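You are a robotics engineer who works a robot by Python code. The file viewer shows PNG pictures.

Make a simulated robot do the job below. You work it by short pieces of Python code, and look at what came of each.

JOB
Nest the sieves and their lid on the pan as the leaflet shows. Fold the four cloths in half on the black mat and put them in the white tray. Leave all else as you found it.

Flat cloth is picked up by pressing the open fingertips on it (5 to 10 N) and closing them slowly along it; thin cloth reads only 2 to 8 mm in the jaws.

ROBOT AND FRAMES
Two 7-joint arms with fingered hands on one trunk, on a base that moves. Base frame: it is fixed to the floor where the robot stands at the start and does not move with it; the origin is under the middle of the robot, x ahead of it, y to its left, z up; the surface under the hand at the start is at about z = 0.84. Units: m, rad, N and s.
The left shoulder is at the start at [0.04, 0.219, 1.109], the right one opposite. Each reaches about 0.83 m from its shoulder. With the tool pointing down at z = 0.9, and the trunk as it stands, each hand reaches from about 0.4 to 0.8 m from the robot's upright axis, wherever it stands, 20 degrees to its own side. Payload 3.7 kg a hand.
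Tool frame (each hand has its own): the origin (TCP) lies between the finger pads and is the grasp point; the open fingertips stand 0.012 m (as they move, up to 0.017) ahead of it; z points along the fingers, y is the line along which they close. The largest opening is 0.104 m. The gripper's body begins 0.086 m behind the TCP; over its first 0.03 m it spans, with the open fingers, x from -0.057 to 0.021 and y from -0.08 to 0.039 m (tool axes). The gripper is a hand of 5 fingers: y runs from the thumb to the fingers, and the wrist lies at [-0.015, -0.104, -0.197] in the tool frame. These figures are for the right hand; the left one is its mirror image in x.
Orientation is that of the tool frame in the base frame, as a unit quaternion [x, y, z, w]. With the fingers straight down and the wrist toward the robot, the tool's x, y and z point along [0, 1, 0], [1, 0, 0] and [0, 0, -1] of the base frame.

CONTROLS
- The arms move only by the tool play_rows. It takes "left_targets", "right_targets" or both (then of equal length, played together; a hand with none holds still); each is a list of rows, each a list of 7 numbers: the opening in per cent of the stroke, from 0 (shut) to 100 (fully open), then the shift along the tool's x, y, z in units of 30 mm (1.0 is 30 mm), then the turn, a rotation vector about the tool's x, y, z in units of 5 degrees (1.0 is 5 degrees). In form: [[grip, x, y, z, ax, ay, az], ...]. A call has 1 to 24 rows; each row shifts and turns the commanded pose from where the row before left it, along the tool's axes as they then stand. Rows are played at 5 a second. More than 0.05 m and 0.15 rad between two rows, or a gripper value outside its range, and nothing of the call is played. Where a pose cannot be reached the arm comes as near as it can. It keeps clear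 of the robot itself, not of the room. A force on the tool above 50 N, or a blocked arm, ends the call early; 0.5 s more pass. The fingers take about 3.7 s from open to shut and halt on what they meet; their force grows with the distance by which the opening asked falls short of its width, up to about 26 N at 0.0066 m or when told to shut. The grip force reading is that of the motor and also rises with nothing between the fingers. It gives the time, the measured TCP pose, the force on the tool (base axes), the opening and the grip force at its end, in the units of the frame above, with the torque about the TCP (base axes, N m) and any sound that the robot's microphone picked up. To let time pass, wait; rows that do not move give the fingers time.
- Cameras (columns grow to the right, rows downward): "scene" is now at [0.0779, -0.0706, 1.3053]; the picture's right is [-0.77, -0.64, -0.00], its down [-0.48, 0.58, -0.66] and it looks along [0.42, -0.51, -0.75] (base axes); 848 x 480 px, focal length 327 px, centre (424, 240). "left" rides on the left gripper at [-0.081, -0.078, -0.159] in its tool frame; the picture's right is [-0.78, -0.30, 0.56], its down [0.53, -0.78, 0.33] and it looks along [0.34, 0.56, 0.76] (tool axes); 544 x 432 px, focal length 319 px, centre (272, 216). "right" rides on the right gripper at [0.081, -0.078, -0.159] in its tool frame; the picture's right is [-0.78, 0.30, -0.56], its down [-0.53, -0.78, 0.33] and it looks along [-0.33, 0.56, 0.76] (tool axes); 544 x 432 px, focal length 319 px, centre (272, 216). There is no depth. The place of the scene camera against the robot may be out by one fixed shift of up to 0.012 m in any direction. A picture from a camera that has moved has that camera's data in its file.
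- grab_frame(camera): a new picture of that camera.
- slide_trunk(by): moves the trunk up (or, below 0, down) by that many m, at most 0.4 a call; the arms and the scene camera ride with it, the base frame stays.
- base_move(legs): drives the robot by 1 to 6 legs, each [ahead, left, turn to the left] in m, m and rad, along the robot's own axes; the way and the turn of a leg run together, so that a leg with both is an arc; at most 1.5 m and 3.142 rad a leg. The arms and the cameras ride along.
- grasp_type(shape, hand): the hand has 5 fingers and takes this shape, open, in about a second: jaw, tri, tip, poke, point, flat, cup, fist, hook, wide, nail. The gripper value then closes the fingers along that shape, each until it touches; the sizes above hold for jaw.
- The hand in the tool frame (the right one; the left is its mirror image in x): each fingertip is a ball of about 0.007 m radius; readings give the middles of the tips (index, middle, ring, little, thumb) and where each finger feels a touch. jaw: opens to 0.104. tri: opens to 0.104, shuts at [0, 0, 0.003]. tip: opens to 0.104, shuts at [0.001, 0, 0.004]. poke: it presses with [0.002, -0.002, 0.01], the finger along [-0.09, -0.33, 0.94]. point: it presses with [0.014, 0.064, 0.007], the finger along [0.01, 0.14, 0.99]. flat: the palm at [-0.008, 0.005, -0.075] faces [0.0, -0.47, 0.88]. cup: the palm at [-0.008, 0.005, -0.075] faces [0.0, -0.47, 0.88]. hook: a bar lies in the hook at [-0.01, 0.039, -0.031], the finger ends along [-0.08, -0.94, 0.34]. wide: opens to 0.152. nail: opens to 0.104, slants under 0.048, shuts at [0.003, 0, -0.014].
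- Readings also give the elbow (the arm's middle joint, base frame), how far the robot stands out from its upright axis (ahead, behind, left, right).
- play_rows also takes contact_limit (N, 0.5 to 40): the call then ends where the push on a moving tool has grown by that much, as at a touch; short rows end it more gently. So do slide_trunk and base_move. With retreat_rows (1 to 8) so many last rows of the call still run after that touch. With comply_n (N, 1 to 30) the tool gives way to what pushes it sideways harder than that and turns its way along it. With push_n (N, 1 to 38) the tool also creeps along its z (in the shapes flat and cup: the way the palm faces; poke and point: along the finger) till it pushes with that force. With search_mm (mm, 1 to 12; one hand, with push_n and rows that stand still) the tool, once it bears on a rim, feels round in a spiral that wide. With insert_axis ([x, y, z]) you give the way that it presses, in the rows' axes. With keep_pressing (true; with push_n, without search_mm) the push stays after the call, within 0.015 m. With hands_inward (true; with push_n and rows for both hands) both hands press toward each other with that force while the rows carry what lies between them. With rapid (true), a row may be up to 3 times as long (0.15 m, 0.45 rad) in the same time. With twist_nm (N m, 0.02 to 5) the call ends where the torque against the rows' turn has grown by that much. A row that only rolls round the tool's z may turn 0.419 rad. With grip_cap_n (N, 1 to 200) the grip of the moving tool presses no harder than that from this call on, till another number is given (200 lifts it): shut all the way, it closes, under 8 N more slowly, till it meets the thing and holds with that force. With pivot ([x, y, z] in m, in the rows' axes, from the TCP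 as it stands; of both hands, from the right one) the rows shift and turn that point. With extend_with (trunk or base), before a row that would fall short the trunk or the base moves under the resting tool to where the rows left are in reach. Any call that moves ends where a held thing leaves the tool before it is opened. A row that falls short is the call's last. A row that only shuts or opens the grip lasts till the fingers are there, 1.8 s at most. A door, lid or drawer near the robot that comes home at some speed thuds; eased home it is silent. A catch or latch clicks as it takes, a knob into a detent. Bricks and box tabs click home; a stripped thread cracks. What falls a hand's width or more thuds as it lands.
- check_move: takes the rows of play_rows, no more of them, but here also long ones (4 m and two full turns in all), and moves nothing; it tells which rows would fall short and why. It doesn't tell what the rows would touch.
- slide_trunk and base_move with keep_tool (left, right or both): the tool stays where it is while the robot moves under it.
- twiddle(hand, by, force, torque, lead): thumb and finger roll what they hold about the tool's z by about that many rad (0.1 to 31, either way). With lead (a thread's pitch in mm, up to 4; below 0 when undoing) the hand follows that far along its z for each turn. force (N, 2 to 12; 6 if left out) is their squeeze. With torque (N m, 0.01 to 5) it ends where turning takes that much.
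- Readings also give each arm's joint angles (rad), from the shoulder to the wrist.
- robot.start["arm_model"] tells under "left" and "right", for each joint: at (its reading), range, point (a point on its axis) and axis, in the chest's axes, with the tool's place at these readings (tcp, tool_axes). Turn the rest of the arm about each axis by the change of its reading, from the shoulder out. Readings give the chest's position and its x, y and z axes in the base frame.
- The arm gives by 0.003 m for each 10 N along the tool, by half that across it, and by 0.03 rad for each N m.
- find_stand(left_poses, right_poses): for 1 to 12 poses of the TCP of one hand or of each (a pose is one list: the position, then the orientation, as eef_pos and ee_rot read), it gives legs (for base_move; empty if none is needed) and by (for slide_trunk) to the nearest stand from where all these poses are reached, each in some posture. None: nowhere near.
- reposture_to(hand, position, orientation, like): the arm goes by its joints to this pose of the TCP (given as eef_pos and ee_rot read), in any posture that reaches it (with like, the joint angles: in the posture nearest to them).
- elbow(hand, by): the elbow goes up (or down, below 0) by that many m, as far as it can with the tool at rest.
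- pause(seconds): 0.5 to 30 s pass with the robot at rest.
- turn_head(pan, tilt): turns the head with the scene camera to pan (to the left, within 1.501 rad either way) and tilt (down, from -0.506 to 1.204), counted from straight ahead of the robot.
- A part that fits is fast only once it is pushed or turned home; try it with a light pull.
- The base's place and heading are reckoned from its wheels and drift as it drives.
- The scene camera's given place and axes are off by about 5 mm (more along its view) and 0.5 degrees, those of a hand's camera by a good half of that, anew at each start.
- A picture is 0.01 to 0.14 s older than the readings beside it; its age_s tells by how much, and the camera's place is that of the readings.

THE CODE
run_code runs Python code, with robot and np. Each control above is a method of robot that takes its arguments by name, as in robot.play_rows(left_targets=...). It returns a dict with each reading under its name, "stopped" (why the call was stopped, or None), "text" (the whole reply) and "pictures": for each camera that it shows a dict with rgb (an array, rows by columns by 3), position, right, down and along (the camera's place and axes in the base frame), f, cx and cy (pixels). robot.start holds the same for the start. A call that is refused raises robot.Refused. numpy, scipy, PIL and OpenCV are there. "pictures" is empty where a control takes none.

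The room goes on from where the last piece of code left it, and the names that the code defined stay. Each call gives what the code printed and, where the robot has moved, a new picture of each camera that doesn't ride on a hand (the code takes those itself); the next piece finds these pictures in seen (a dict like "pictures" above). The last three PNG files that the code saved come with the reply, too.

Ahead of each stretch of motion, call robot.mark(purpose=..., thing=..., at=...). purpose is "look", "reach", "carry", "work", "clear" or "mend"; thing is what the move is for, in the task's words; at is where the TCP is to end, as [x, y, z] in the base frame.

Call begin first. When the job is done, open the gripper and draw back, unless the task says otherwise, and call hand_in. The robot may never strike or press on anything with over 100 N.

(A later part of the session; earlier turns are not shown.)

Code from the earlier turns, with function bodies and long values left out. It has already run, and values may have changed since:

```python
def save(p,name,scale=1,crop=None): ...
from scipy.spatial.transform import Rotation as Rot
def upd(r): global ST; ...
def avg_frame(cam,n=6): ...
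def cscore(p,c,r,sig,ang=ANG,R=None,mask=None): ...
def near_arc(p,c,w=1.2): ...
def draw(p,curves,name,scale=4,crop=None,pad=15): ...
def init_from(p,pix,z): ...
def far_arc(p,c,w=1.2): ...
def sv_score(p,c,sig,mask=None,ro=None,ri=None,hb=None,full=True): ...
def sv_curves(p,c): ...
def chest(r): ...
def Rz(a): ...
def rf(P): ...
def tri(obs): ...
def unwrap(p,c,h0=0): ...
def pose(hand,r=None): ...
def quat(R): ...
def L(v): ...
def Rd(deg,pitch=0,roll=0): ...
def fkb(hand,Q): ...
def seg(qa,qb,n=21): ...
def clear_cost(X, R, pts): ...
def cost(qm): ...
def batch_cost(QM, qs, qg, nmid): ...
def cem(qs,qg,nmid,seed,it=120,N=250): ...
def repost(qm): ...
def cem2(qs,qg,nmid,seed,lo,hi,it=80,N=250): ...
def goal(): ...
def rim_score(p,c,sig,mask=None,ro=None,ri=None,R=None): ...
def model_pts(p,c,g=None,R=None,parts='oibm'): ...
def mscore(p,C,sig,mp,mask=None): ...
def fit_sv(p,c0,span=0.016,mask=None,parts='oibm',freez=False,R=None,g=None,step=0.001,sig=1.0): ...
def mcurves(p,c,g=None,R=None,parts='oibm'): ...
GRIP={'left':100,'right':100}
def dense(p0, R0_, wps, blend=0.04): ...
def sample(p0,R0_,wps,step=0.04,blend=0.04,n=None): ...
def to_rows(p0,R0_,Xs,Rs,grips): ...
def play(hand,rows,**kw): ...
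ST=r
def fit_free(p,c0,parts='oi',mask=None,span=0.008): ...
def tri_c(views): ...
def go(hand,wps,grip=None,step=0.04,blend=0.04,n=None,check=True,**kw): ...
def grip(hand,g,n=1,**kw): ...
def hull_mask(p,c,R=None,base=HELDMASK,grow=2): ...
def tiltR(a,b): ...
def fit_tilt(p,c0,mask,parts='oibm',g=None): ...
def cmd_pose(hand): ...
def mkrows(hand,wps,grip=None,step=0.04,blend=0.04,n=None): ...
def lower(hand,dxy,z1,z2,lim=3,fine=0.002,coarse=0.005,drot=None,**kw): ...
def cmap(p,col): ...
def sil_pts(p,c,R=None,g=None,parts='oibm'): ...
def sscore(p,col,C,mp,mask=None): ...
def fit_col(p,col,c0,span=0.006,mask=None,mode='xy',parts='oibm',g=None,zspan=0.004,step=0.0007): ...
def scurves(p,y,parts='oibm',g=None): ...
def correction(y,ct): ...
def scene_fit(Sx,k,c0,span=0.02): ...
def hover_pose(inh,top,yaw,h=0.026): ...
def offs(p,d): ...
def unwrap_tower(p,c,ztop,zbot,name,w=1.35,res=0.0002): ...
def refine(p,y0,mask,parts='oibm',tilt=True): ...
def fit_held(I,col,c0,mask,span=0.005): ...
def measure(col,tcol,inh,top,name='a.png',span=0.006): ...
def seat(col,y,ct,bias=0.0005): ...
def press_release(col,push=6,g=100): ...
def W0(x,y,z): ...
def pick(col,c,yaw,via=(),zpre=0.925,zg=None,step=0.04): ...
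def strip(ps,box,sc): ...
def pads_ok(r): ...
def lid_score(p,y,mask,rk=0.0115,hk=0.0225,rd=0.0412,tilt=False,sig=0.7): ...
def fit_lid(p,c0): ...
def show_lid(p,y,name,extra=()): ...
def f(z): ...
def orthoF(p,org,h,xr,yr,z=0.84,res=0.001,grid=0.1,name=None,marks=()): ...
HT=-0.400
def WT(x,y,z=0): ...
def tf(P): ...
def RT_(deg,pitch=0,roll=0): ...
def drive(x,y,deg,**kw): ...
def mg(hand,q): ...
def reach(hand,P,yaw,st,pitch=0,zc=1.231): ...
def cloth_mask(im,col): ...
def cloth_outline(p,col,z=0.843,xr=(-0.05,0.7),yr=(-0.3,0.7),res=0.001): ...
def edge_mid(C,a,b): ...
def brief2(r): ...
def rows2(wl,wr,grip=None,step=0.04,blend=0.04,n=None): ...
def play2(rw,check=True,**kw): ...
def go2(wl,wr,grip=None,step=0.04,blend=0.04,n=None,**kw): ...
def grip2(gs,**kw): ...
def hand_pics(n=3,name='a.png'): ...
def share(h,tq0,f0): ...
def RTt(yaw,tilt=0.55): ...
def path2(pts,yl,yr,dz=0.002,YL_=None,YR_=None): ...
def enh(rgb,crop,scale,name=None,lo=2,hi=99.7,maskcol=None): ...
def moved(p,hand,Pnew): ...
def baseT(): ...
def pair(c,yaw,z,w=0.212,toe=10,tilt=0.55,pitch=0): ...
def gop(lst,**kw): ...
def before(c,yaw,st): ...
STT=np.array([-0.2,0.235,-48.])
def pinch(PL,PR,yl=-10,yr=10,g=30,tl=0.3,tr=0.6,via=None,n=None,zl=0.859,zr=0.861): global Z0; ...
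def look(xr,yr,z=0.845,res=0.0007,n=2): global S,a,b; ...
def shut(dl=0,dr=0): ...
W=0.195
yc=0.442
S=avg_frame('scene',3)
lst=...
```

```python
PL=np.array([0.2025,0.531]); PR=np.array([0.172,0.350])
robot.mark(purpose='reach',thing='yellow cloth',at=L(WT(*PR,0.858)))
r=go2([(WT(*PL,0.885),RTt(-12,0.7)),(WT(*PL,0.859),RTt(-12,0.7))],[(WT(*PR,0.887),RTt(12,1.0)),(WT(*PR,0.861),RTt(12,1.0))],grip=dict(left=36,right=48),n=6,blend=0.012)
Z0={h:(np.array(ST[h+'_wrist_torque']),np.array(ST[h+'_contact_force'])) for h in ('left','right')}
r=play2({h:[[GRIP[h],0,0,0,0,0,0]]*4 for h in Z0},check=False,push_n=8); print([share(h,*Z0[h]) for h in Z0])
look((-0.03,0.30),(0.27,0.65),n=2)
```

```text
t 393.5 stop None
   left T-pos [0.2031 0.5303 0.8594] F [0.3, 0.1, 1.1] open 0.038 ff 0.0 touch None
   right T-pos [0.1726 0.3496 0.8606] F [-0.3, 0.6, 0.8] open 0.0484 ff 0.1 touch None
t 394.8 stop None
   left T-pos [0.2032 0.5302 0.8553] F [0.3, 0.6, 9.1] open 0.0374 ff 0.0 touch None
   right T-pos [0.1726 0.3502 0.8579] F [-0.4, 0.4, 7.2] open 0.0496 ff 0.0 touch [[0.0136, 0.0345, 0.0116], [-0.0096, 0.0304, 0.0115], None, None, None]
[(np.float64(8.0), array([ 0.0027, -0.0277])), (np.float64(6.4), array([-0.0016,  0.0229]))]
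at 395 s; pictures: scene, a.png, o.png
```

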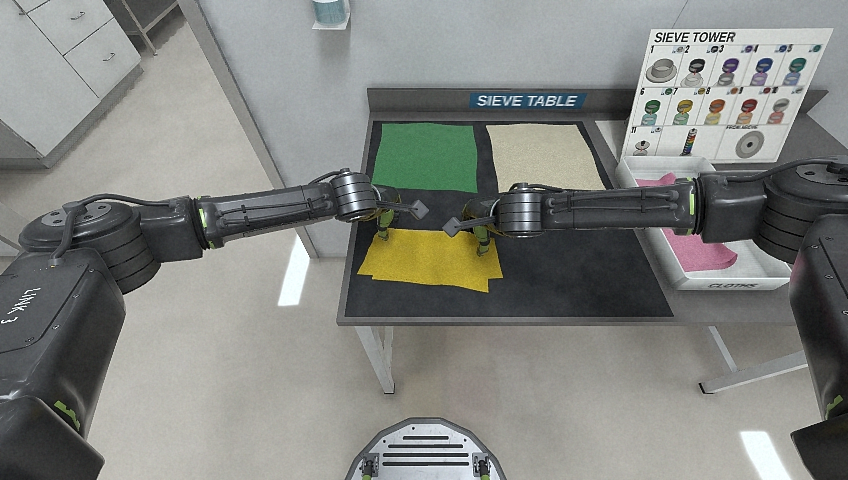

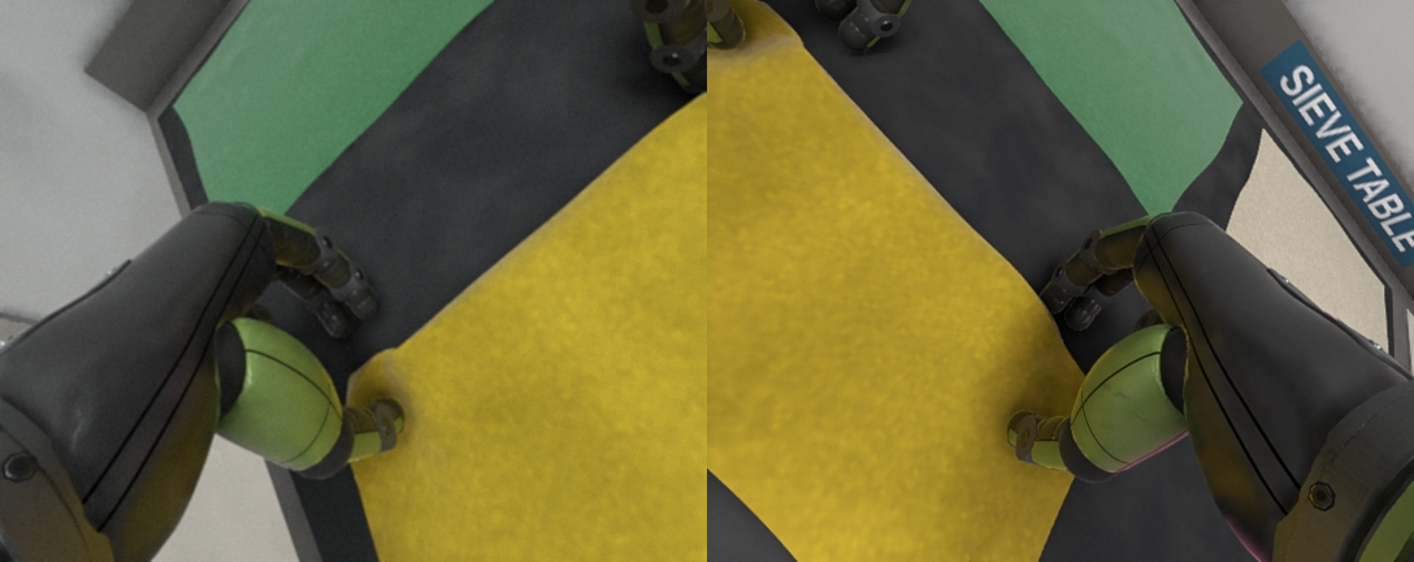

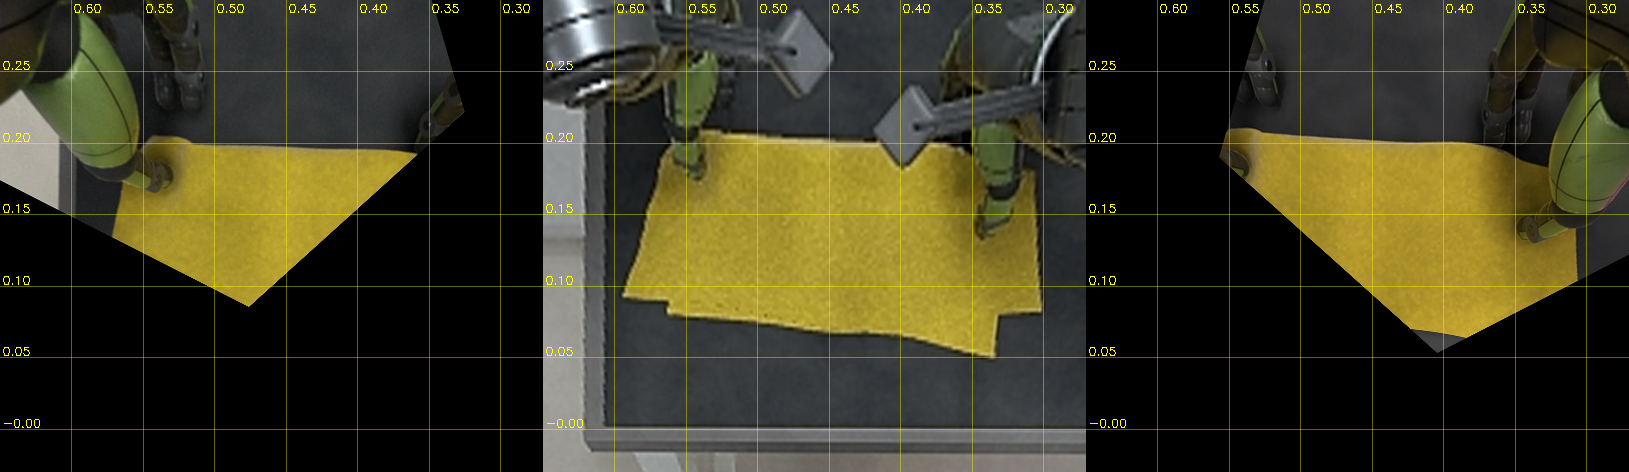

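```python
r=shut(0.7,-0.3)
look((-0.03,0.30),(0.27,0.65),n=2)
```

```text
t 398.1 stop None
   left T-pos [0.2034 0.5288 0.8562] F [-1.1, -0.2, 7.8] open 0.0 ff 25.7 touch None
   right T-pos [0.173  0.3509 0.8585] F [-0.1, 1.0, 7.5] open 0.0 ff 26.2 touch [None, [-0.0128, 0.0001, 0.0133], None, None, None]
[array([ 0.0027,  0.0019, -0.011 ]), array([ 0.0013,  0.0012, -0.0127])]
at 398 s; pictures: scene, a.png, o.png
```

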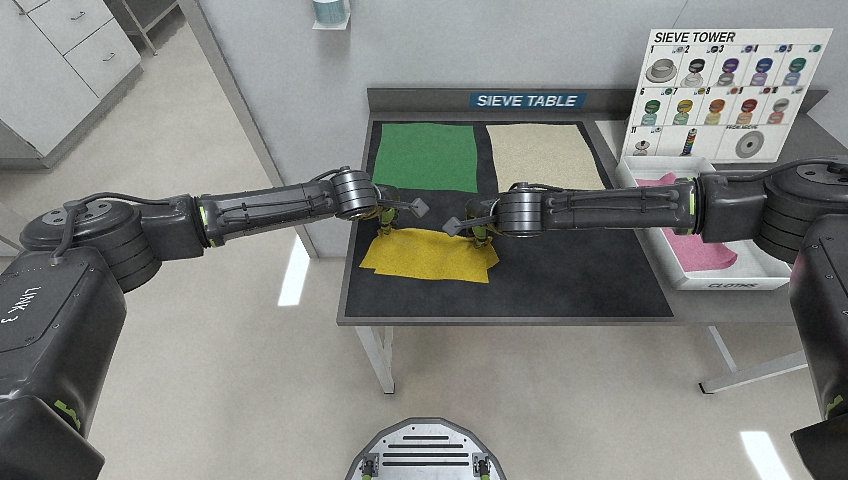

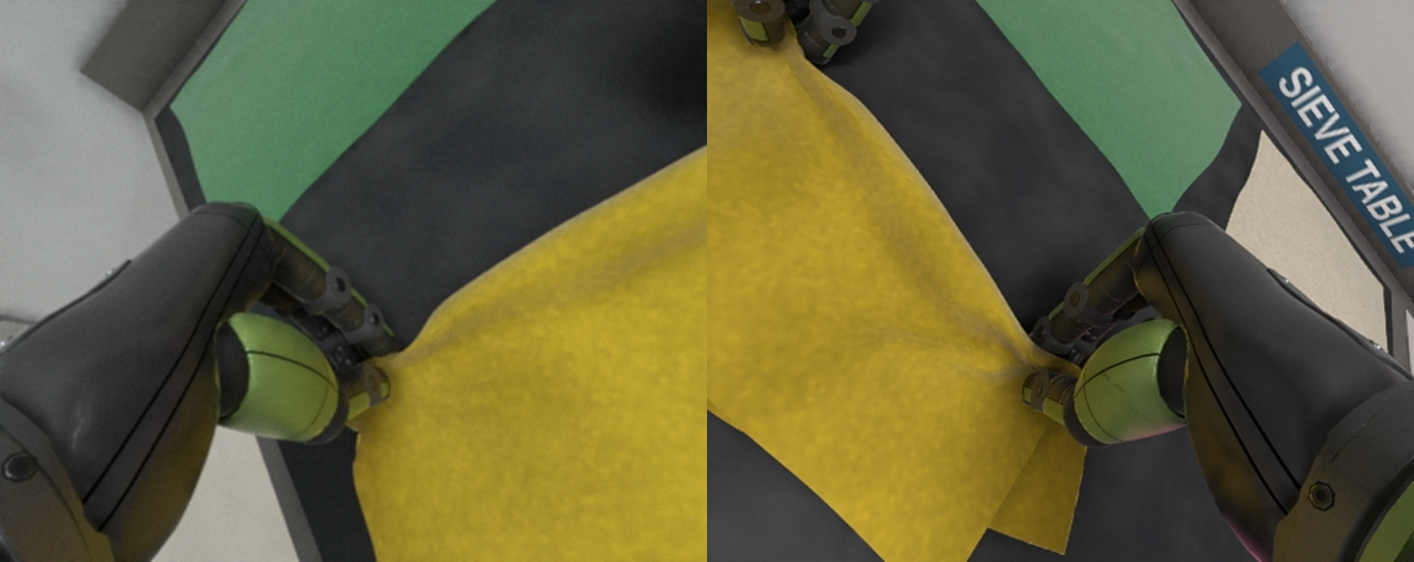

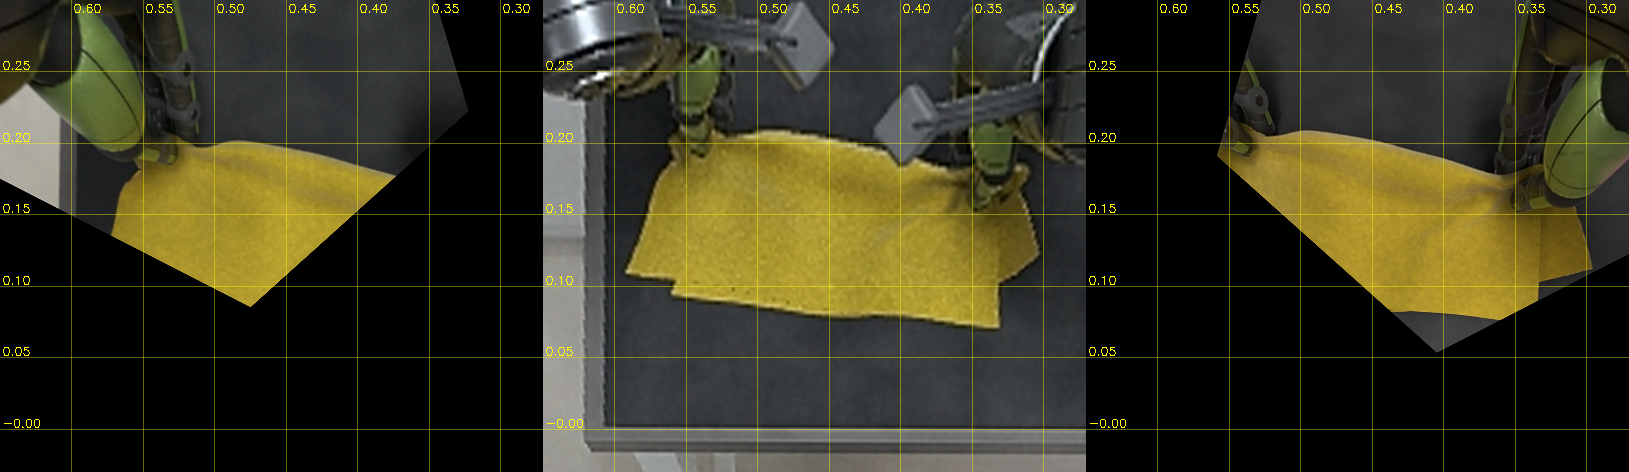

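```python
W=0.181
c,yaw=before((0.215,0.015),-90,STT); print(c,yaw)
robot.mark(purpose='carry',thing='yellow cloth',at=L(WT(0.125,-0.15,0.875)))
lst=[pair((0.183,0.44),-7,0.93,w=W,toe=13),pair((0.16,0.47),-14,1.01,w=W,toe=13),pair((0.16+0.5*(c[0]-0.16),0.47+0.5*(c[1]-0.47)),(-14+yaw)/2,1.02,w=W,toe=13),pair(c,yaw,1.02,w=W,toe=13)]
r=gop(lst,grip=0,n=15,blend=0.03)
a,b=hand_pics(2,'a.png')
```

```text
[0.09482281 0.61241646] -42.17188733853925
t 402.2 stop None
   left T-pos [0.1562 0.6794 1.0198] F [-0.1, 0.2, 0.8] open 0.0 ff 26.2 touch None
   right T-pos [0.0348 0.5456 1.022 ] F [-0.6, 1.0, 0.4] open 0.0 ff 26.6 touch None
at 402 s; pictures: scene, a.png
```

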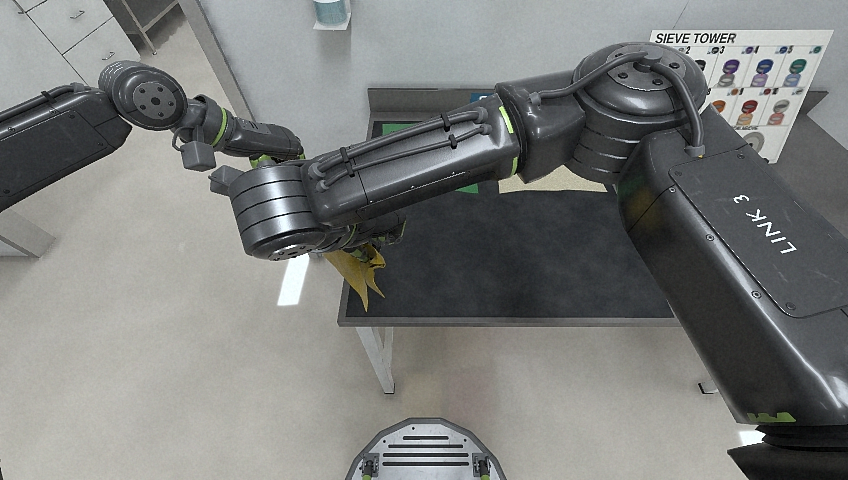

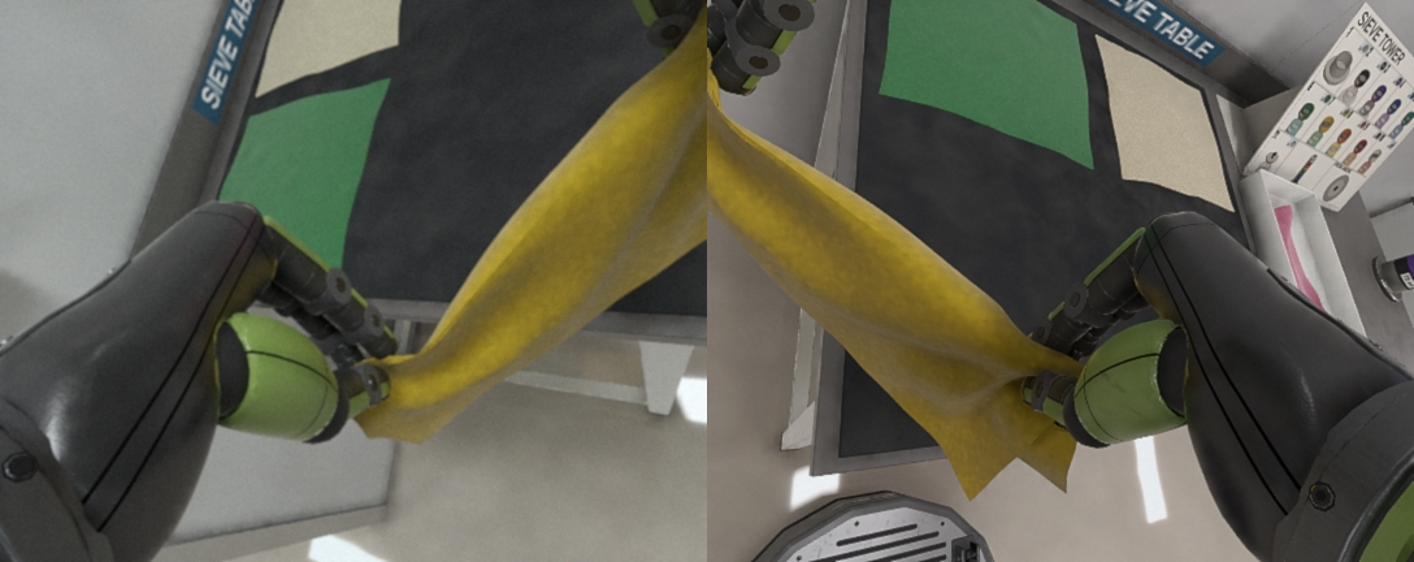

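```python
r=drive(*STT); brief2(r)
look((0.0,0.45),(-0.28,0.08),z=0.892)
```

```text
leg [ 0.229 -0.143 -0.835]
t 405.2 None at [-0.203  0.238  0.   ] -48.2
t 405.2 stop None
   left T-pos [0.3014 0.0176 1.0207] F [0.1, -0.2, 0.8] open 0.0 ff 25.9 touch None
   right T-pos [0.1211 0.0178 1.022 ] F [0.3, 0.7, 0.5] open 0.0 ff 25.9 touch None
at 406 s; pictures: scene, a.png, o.png
```

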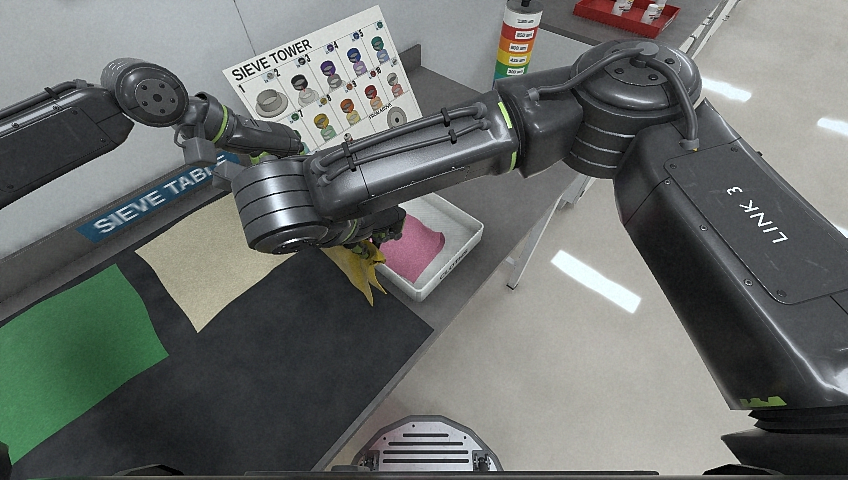

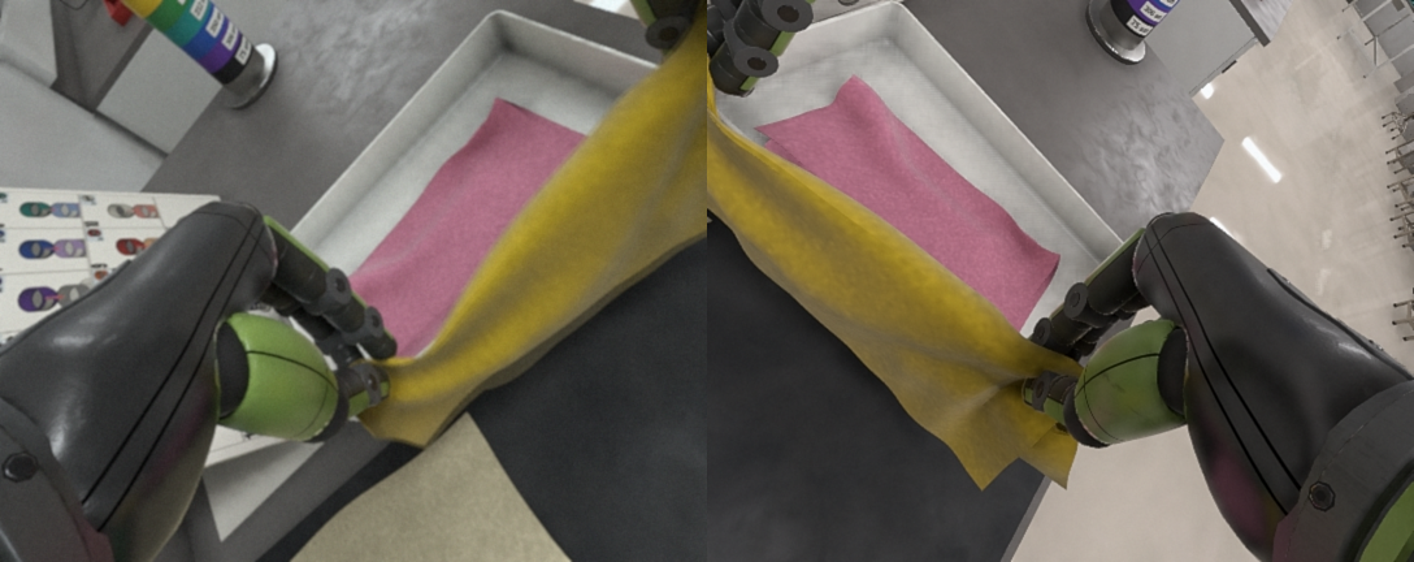

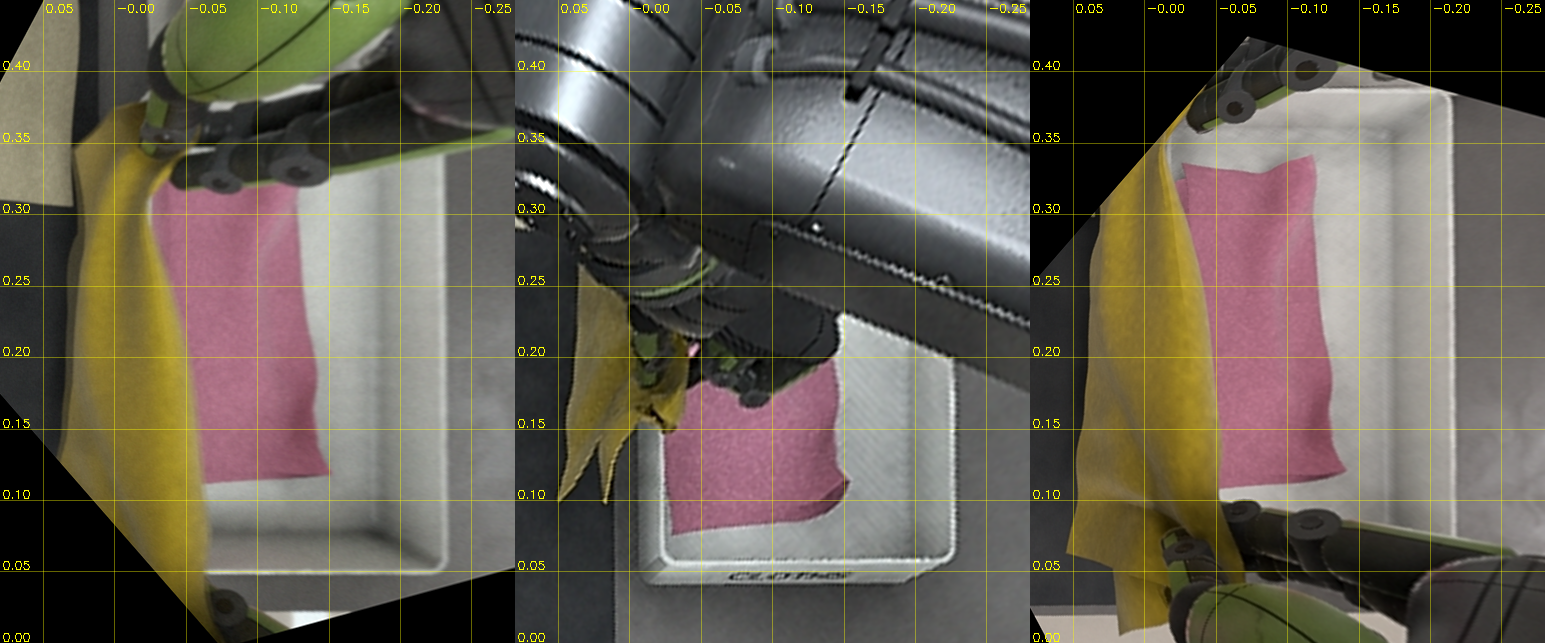

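```python
def P_(y,z,yaw=-90,x=0.215): return pair((x,y),yaw,z,w=W,toe=13)
lst=[P_(0.003,0.968),P_(-0.06,0.94,-90.5),P_(-0.12,0.905,-91.5),P_(-0.155,0.878,-92)]
r=gop(lst,grip=0,n=13,blend=0.03)
look((0.03,0.42),(-0.25,0.03),z=0.853,res=0.0006)
```

```text
t 409.3 stop None
   left T-pos [ 0.3046 -0.1585  0.8783] F [-0.1, -0.3, 0.8] open 0.0 ff 26.2 touch None
   right T-pos [ 0.1242 -0.1521  0.88  ] F [0.3, 0.8, 0.8] open 0.0 ff 25.7 touch None
at 409 s; pictures: scene, a.png, o.png
```

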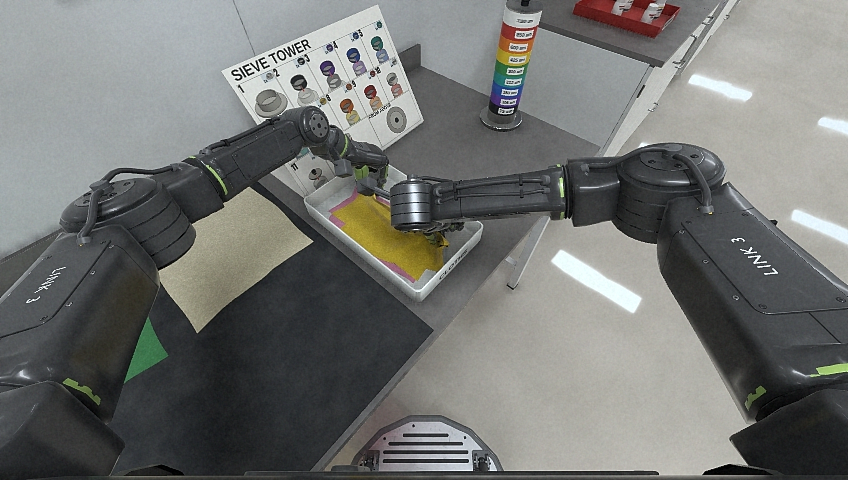

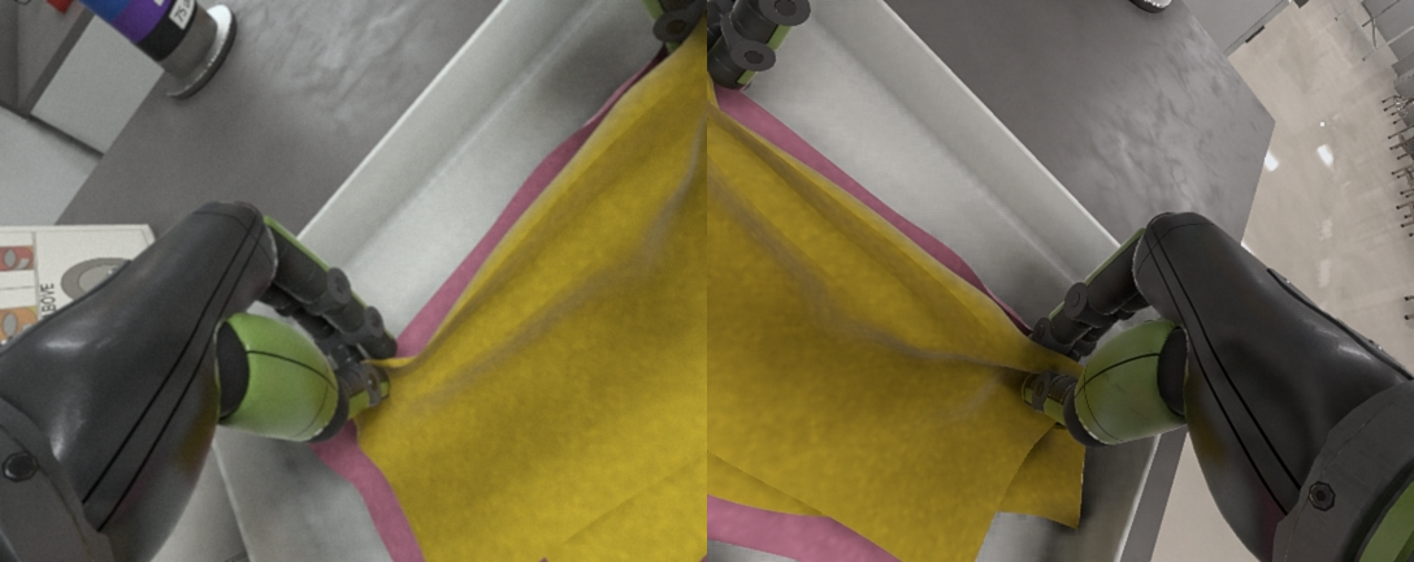

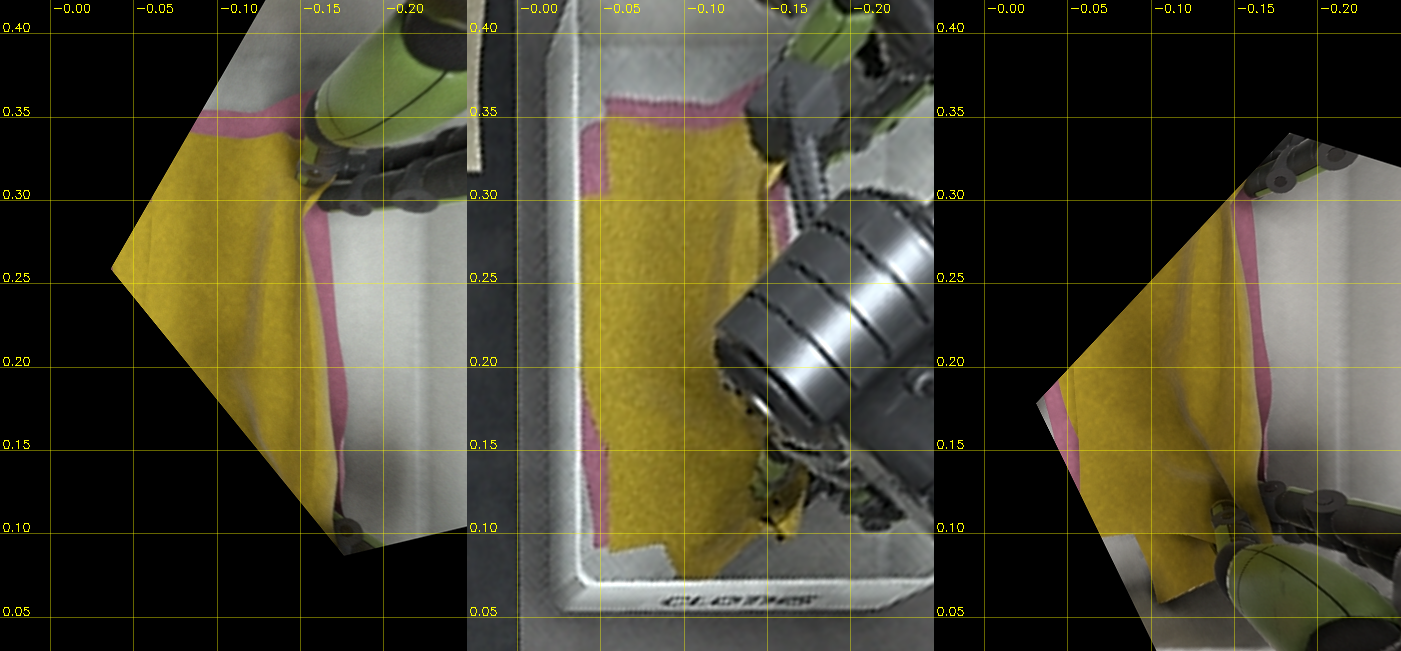

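```python
robot.mark(purpose='mend',thing='yellow cloth',at=L(WT(0.085,-0.135,0.86)))
r=gop([P_(-0.158,0.872,-92,x=0.227)],grip=0,n=3)
r=go('right',[(WT(0.136,-0.160,0.876),RTt(-79))],grip=lambda f:30*f,n=6)
r=go('right',[(WT(0.13,-0.158,0.905),RTt(-82)),(WT(0.10,-0.145,0.91),RTt(-90,-2))],grip=30,n=5,blend=0.015)
look((0.03,0.42),(-0.25,0.03),z=0.848,res=0.0006)
```

```text
t 410.3 stop None
   left T-pos [ 0.3176 -0.1615  0.8724] F [0.1, -0.1, 0.9] open 0.0 ff 26.9 touch None
   right T-pos [ 0.1367 -0.1548  0.8743] F [0.2, 1.0, 0.7] open 0.0 ff 26.1 touch None
t 412.3 stop None | pos [0.1805, -0.263, 0.8759] F [0.0, 1.0, 0.5] T [-0.09, 0.02, 0.01] open 0.0302 ff 0.0
t 413.7 stop None | pos [0.1527, -0.2355, 0.9095] F [0.3, 1.1, 0.7] T [-0.09, 0.05, -0.01] open 0.0302 ff 0.1
at 414 s; pictures: scene, a.png, o.png
```

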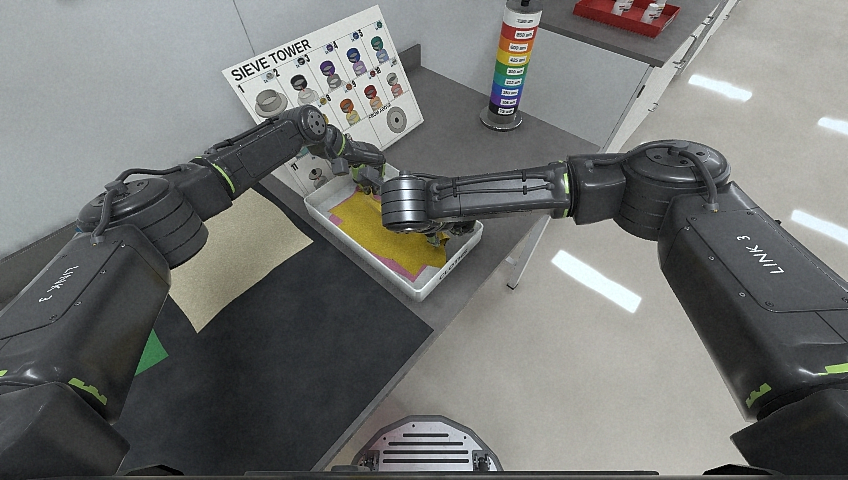

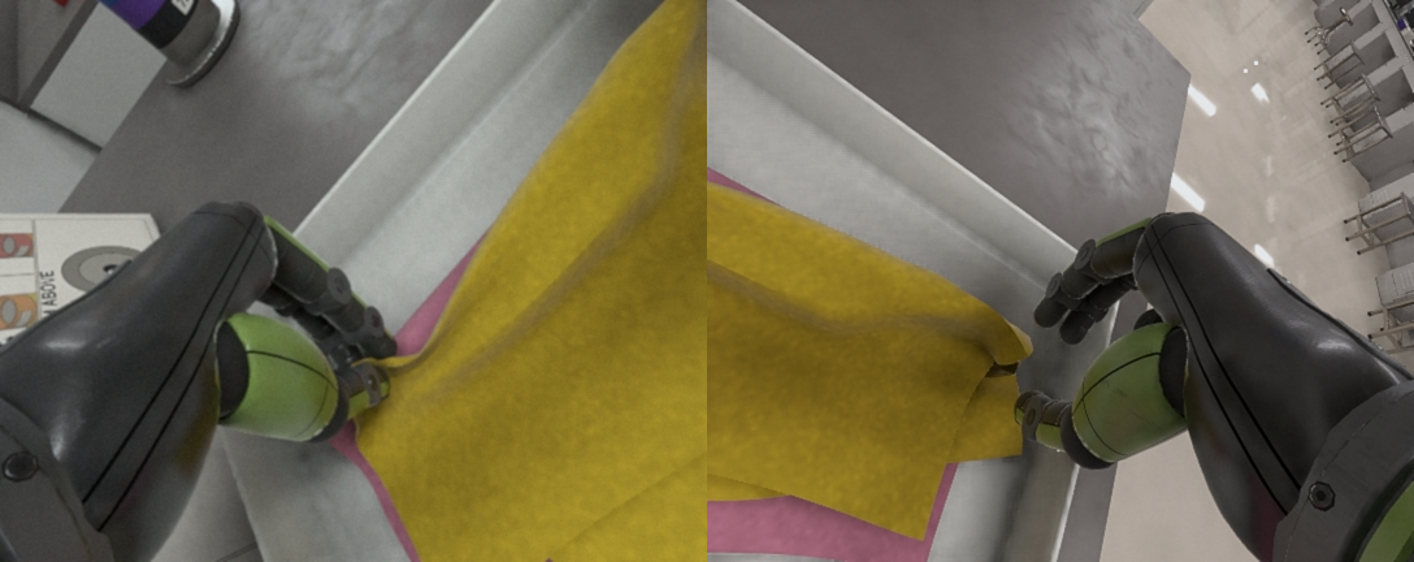

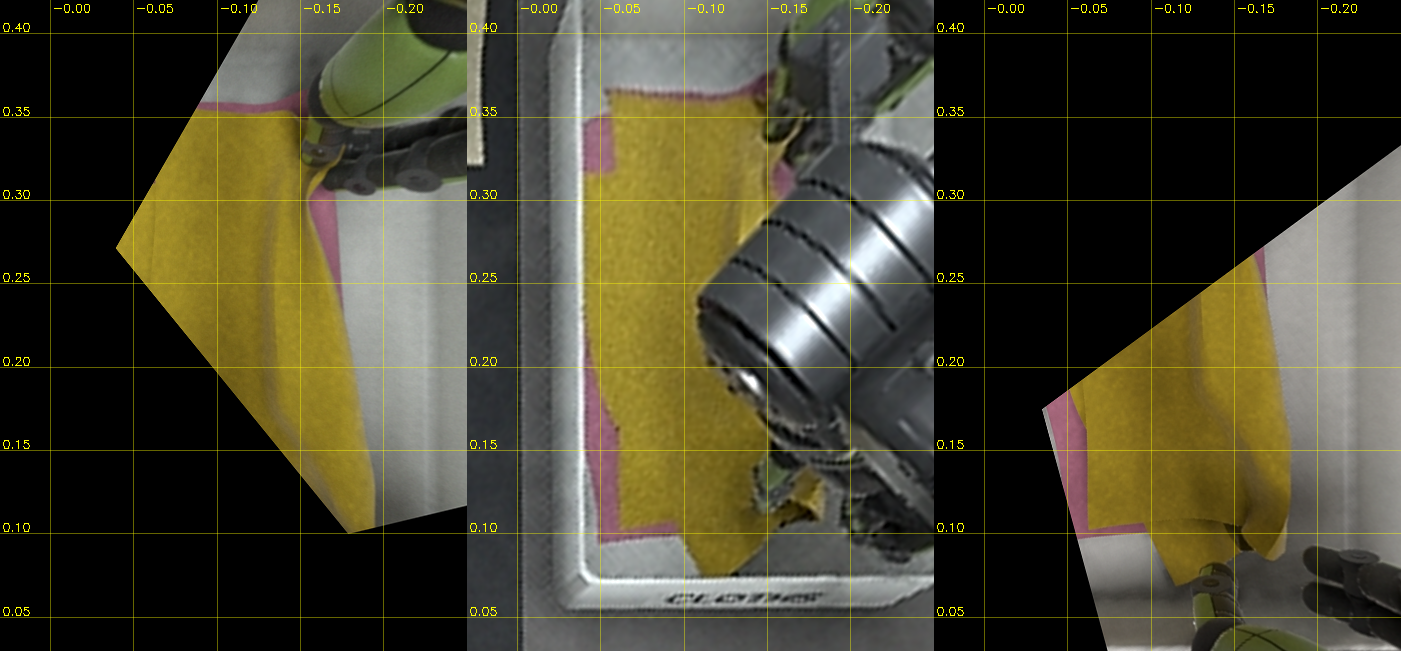

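```python
Rr=RTt(-90,0.8)@Rot.from_rotvec([0,np.radians(3),0]).as_matrix()
r=go('right',[(WT(0.086,-0.122,0.895),Rr),(WT(0.085,-0.12,0.864),Rr)],grip=0,n=8,blend=0.012,contact_limit=4)
r=upd(robot.play_rows(right_targets=[[0,0,0,0,0,0,0]]*5,push_n=4)); brief2(r)
look((0.03,0.42),(-0.25,0.03),z=0.846,res=0.0006)
```

```text
t 416.6 stop None | pos [0.1489, -0.2066, 0.8645] F [-0.1, 0.8, 2.3] T [-0.08, 0.07, 0.02] open 0.0 ff 3.1
t 417.8 stop None
   left T-pos [ 0.3168 -0.1616  0.8728] F [0.4, -0.1, 1.0] open 0.0 ff 26.3 touch None
   right T-pos [ 0.0848 -0.1198  0.8643] F [-0.8, 0.8, 3.7] open 0.0 ff 3.0 touch [None, None, [-0.027, 0.0169, -0.031], None, None]
at 418 s; pictures: scene, a.png, o.png
```

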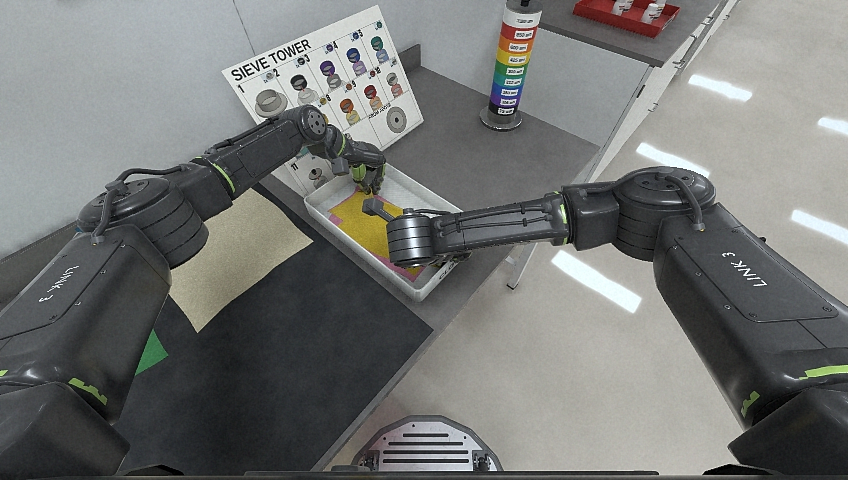

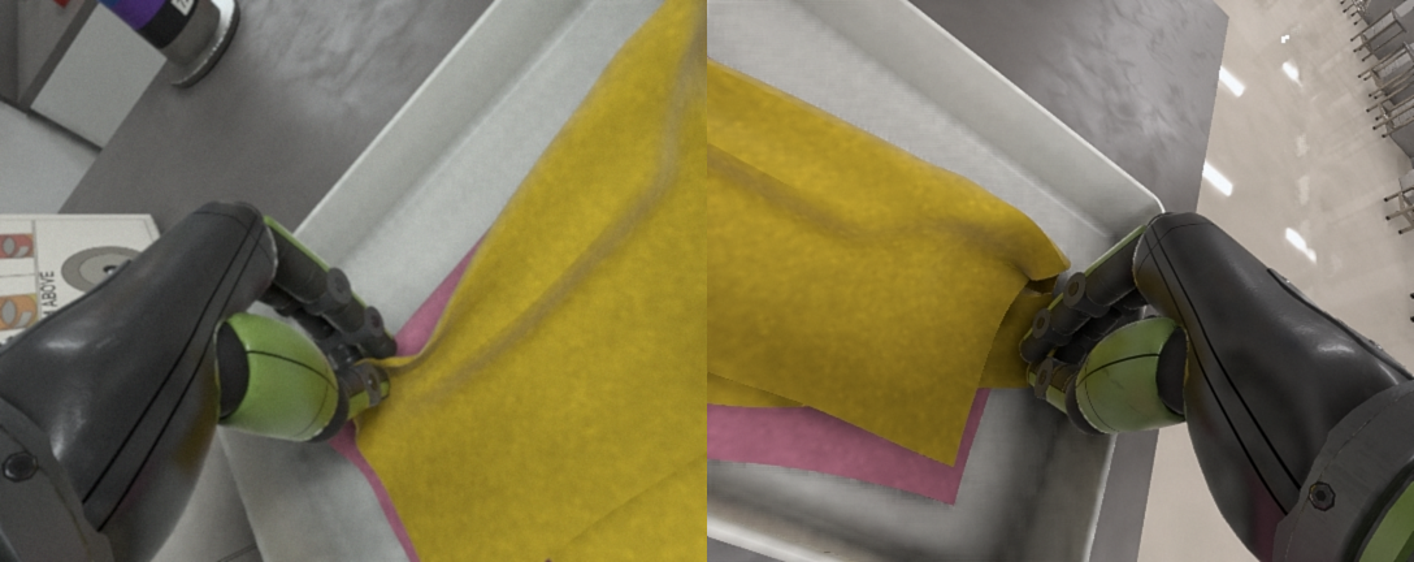

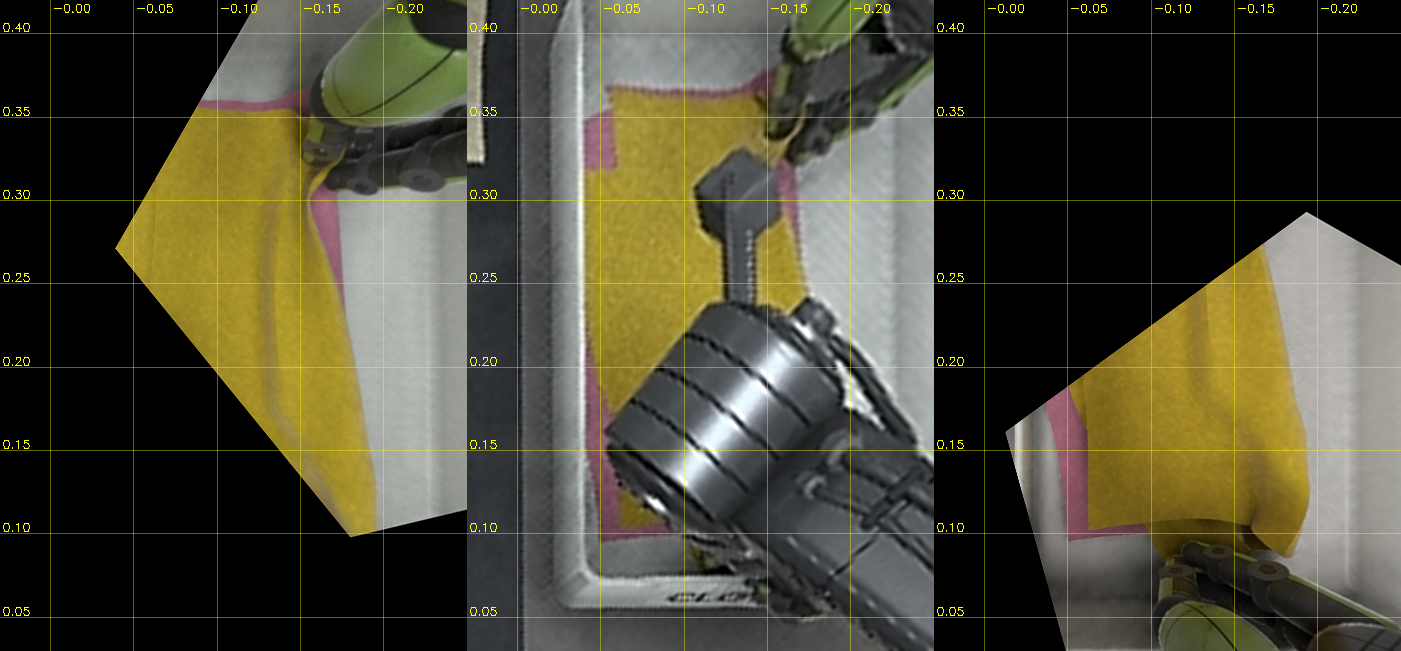

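```python
Rr=RTt(-90,0.8)@Rot.from_rotvec([0,np.radians(-14),0]).as_matrix()
r=go('right',[(WT(0.087,-0.12,0.868),Rr),(WT(0.087,-0.12,0.863),Rr)],grip=0,n=5,blend=0.002)
r=upd(robot.play_rows(right_targets=[[0,0,0,0,0,0,0]]*5,push_n=4)); brief2(r)
look((0.03,0.42),(-0.25,0.03),z=0.846,res=0.0006)
```

```text
t 419.2 stop None | pos [0.1512, -0.2076, 0.8631] F [0.2, 0.9, 0.6] T [-0.08, 0.02, 0.05] open 0.0 ff 26.0
t 420.7 stop None
   left T-pos [ 0.317  -0.1621  0.8724] F [0.2, -0.3, 1.0] open 0.0 ff 25.6 touch None
   right T-pos [ 0.0864 -0.1199  0.8597] F [-0.5, 0.2, 4.3] open 0.0 ff 25.7 touch None
at 424 s; pictures: scene, a.png, o.png
```

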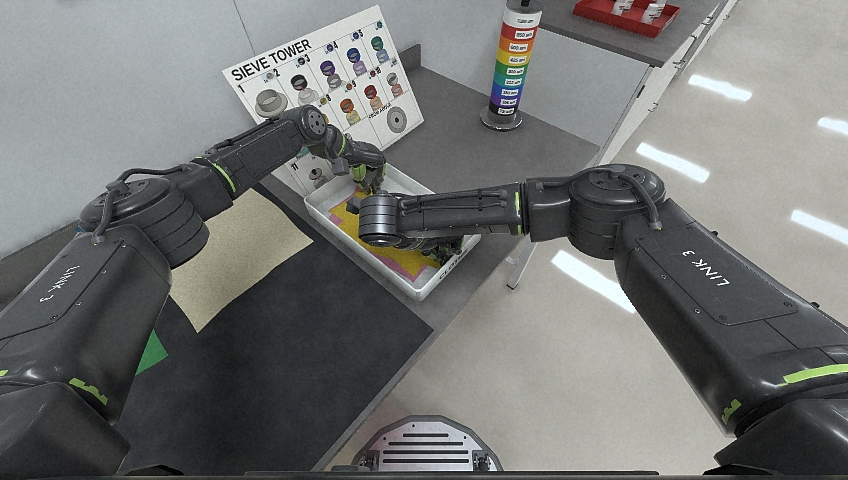

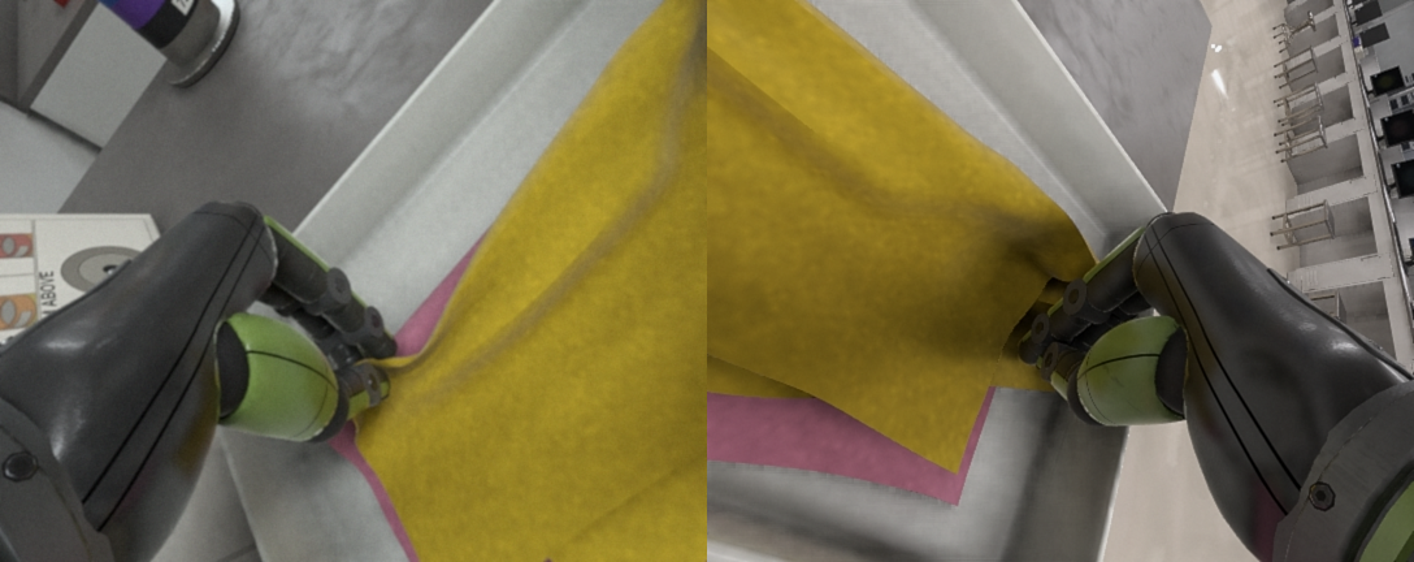

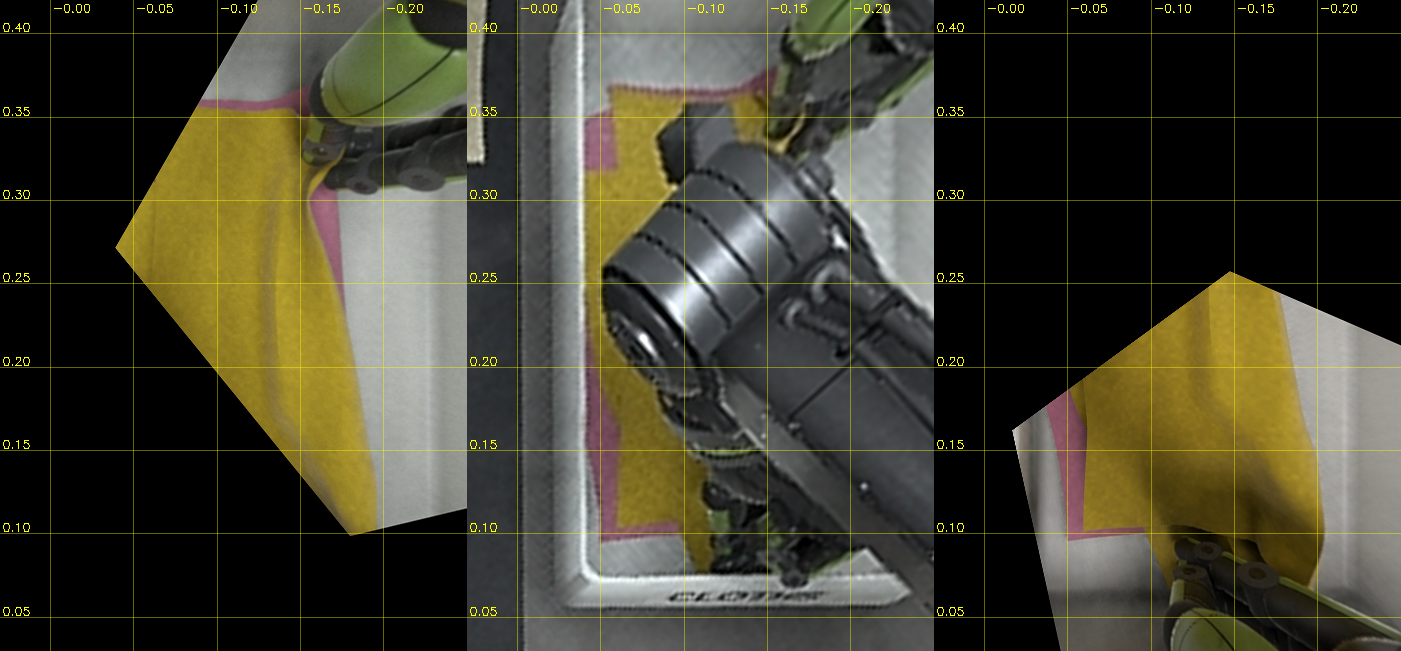

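```python
def drag(hand,dx,dy,n,push=4):
    _,R=pose(hand); d=R.T@(Rz(HT)@np.array([dx,dy,0]))/0.03/n
    r=upd(robot.play_rows(**{hand+'_targets':[[GRIP[hand]]+list(d)+[0,0,0]]*n},push_n=push)); brief2(r); return r
drag('right',0.0,0.025,4)
look((0.03,0.42),(-0.25,0.03),z=0.846,res=0.0006)
```

```text
t 427.3 stop None
   left T-pos [ 0.3176 -0.1616  0.8723] F [0.1, -0.2, 0.9] open 0.0 ff 26.1 touch None
   right T-pos [ 0.0863 -0.0951  0.8597] F [-0.1, 0.1, 3.4] open 0.0 ff 26.3 touch None
at 431 s; pictures: scene, a.png, o.png
```

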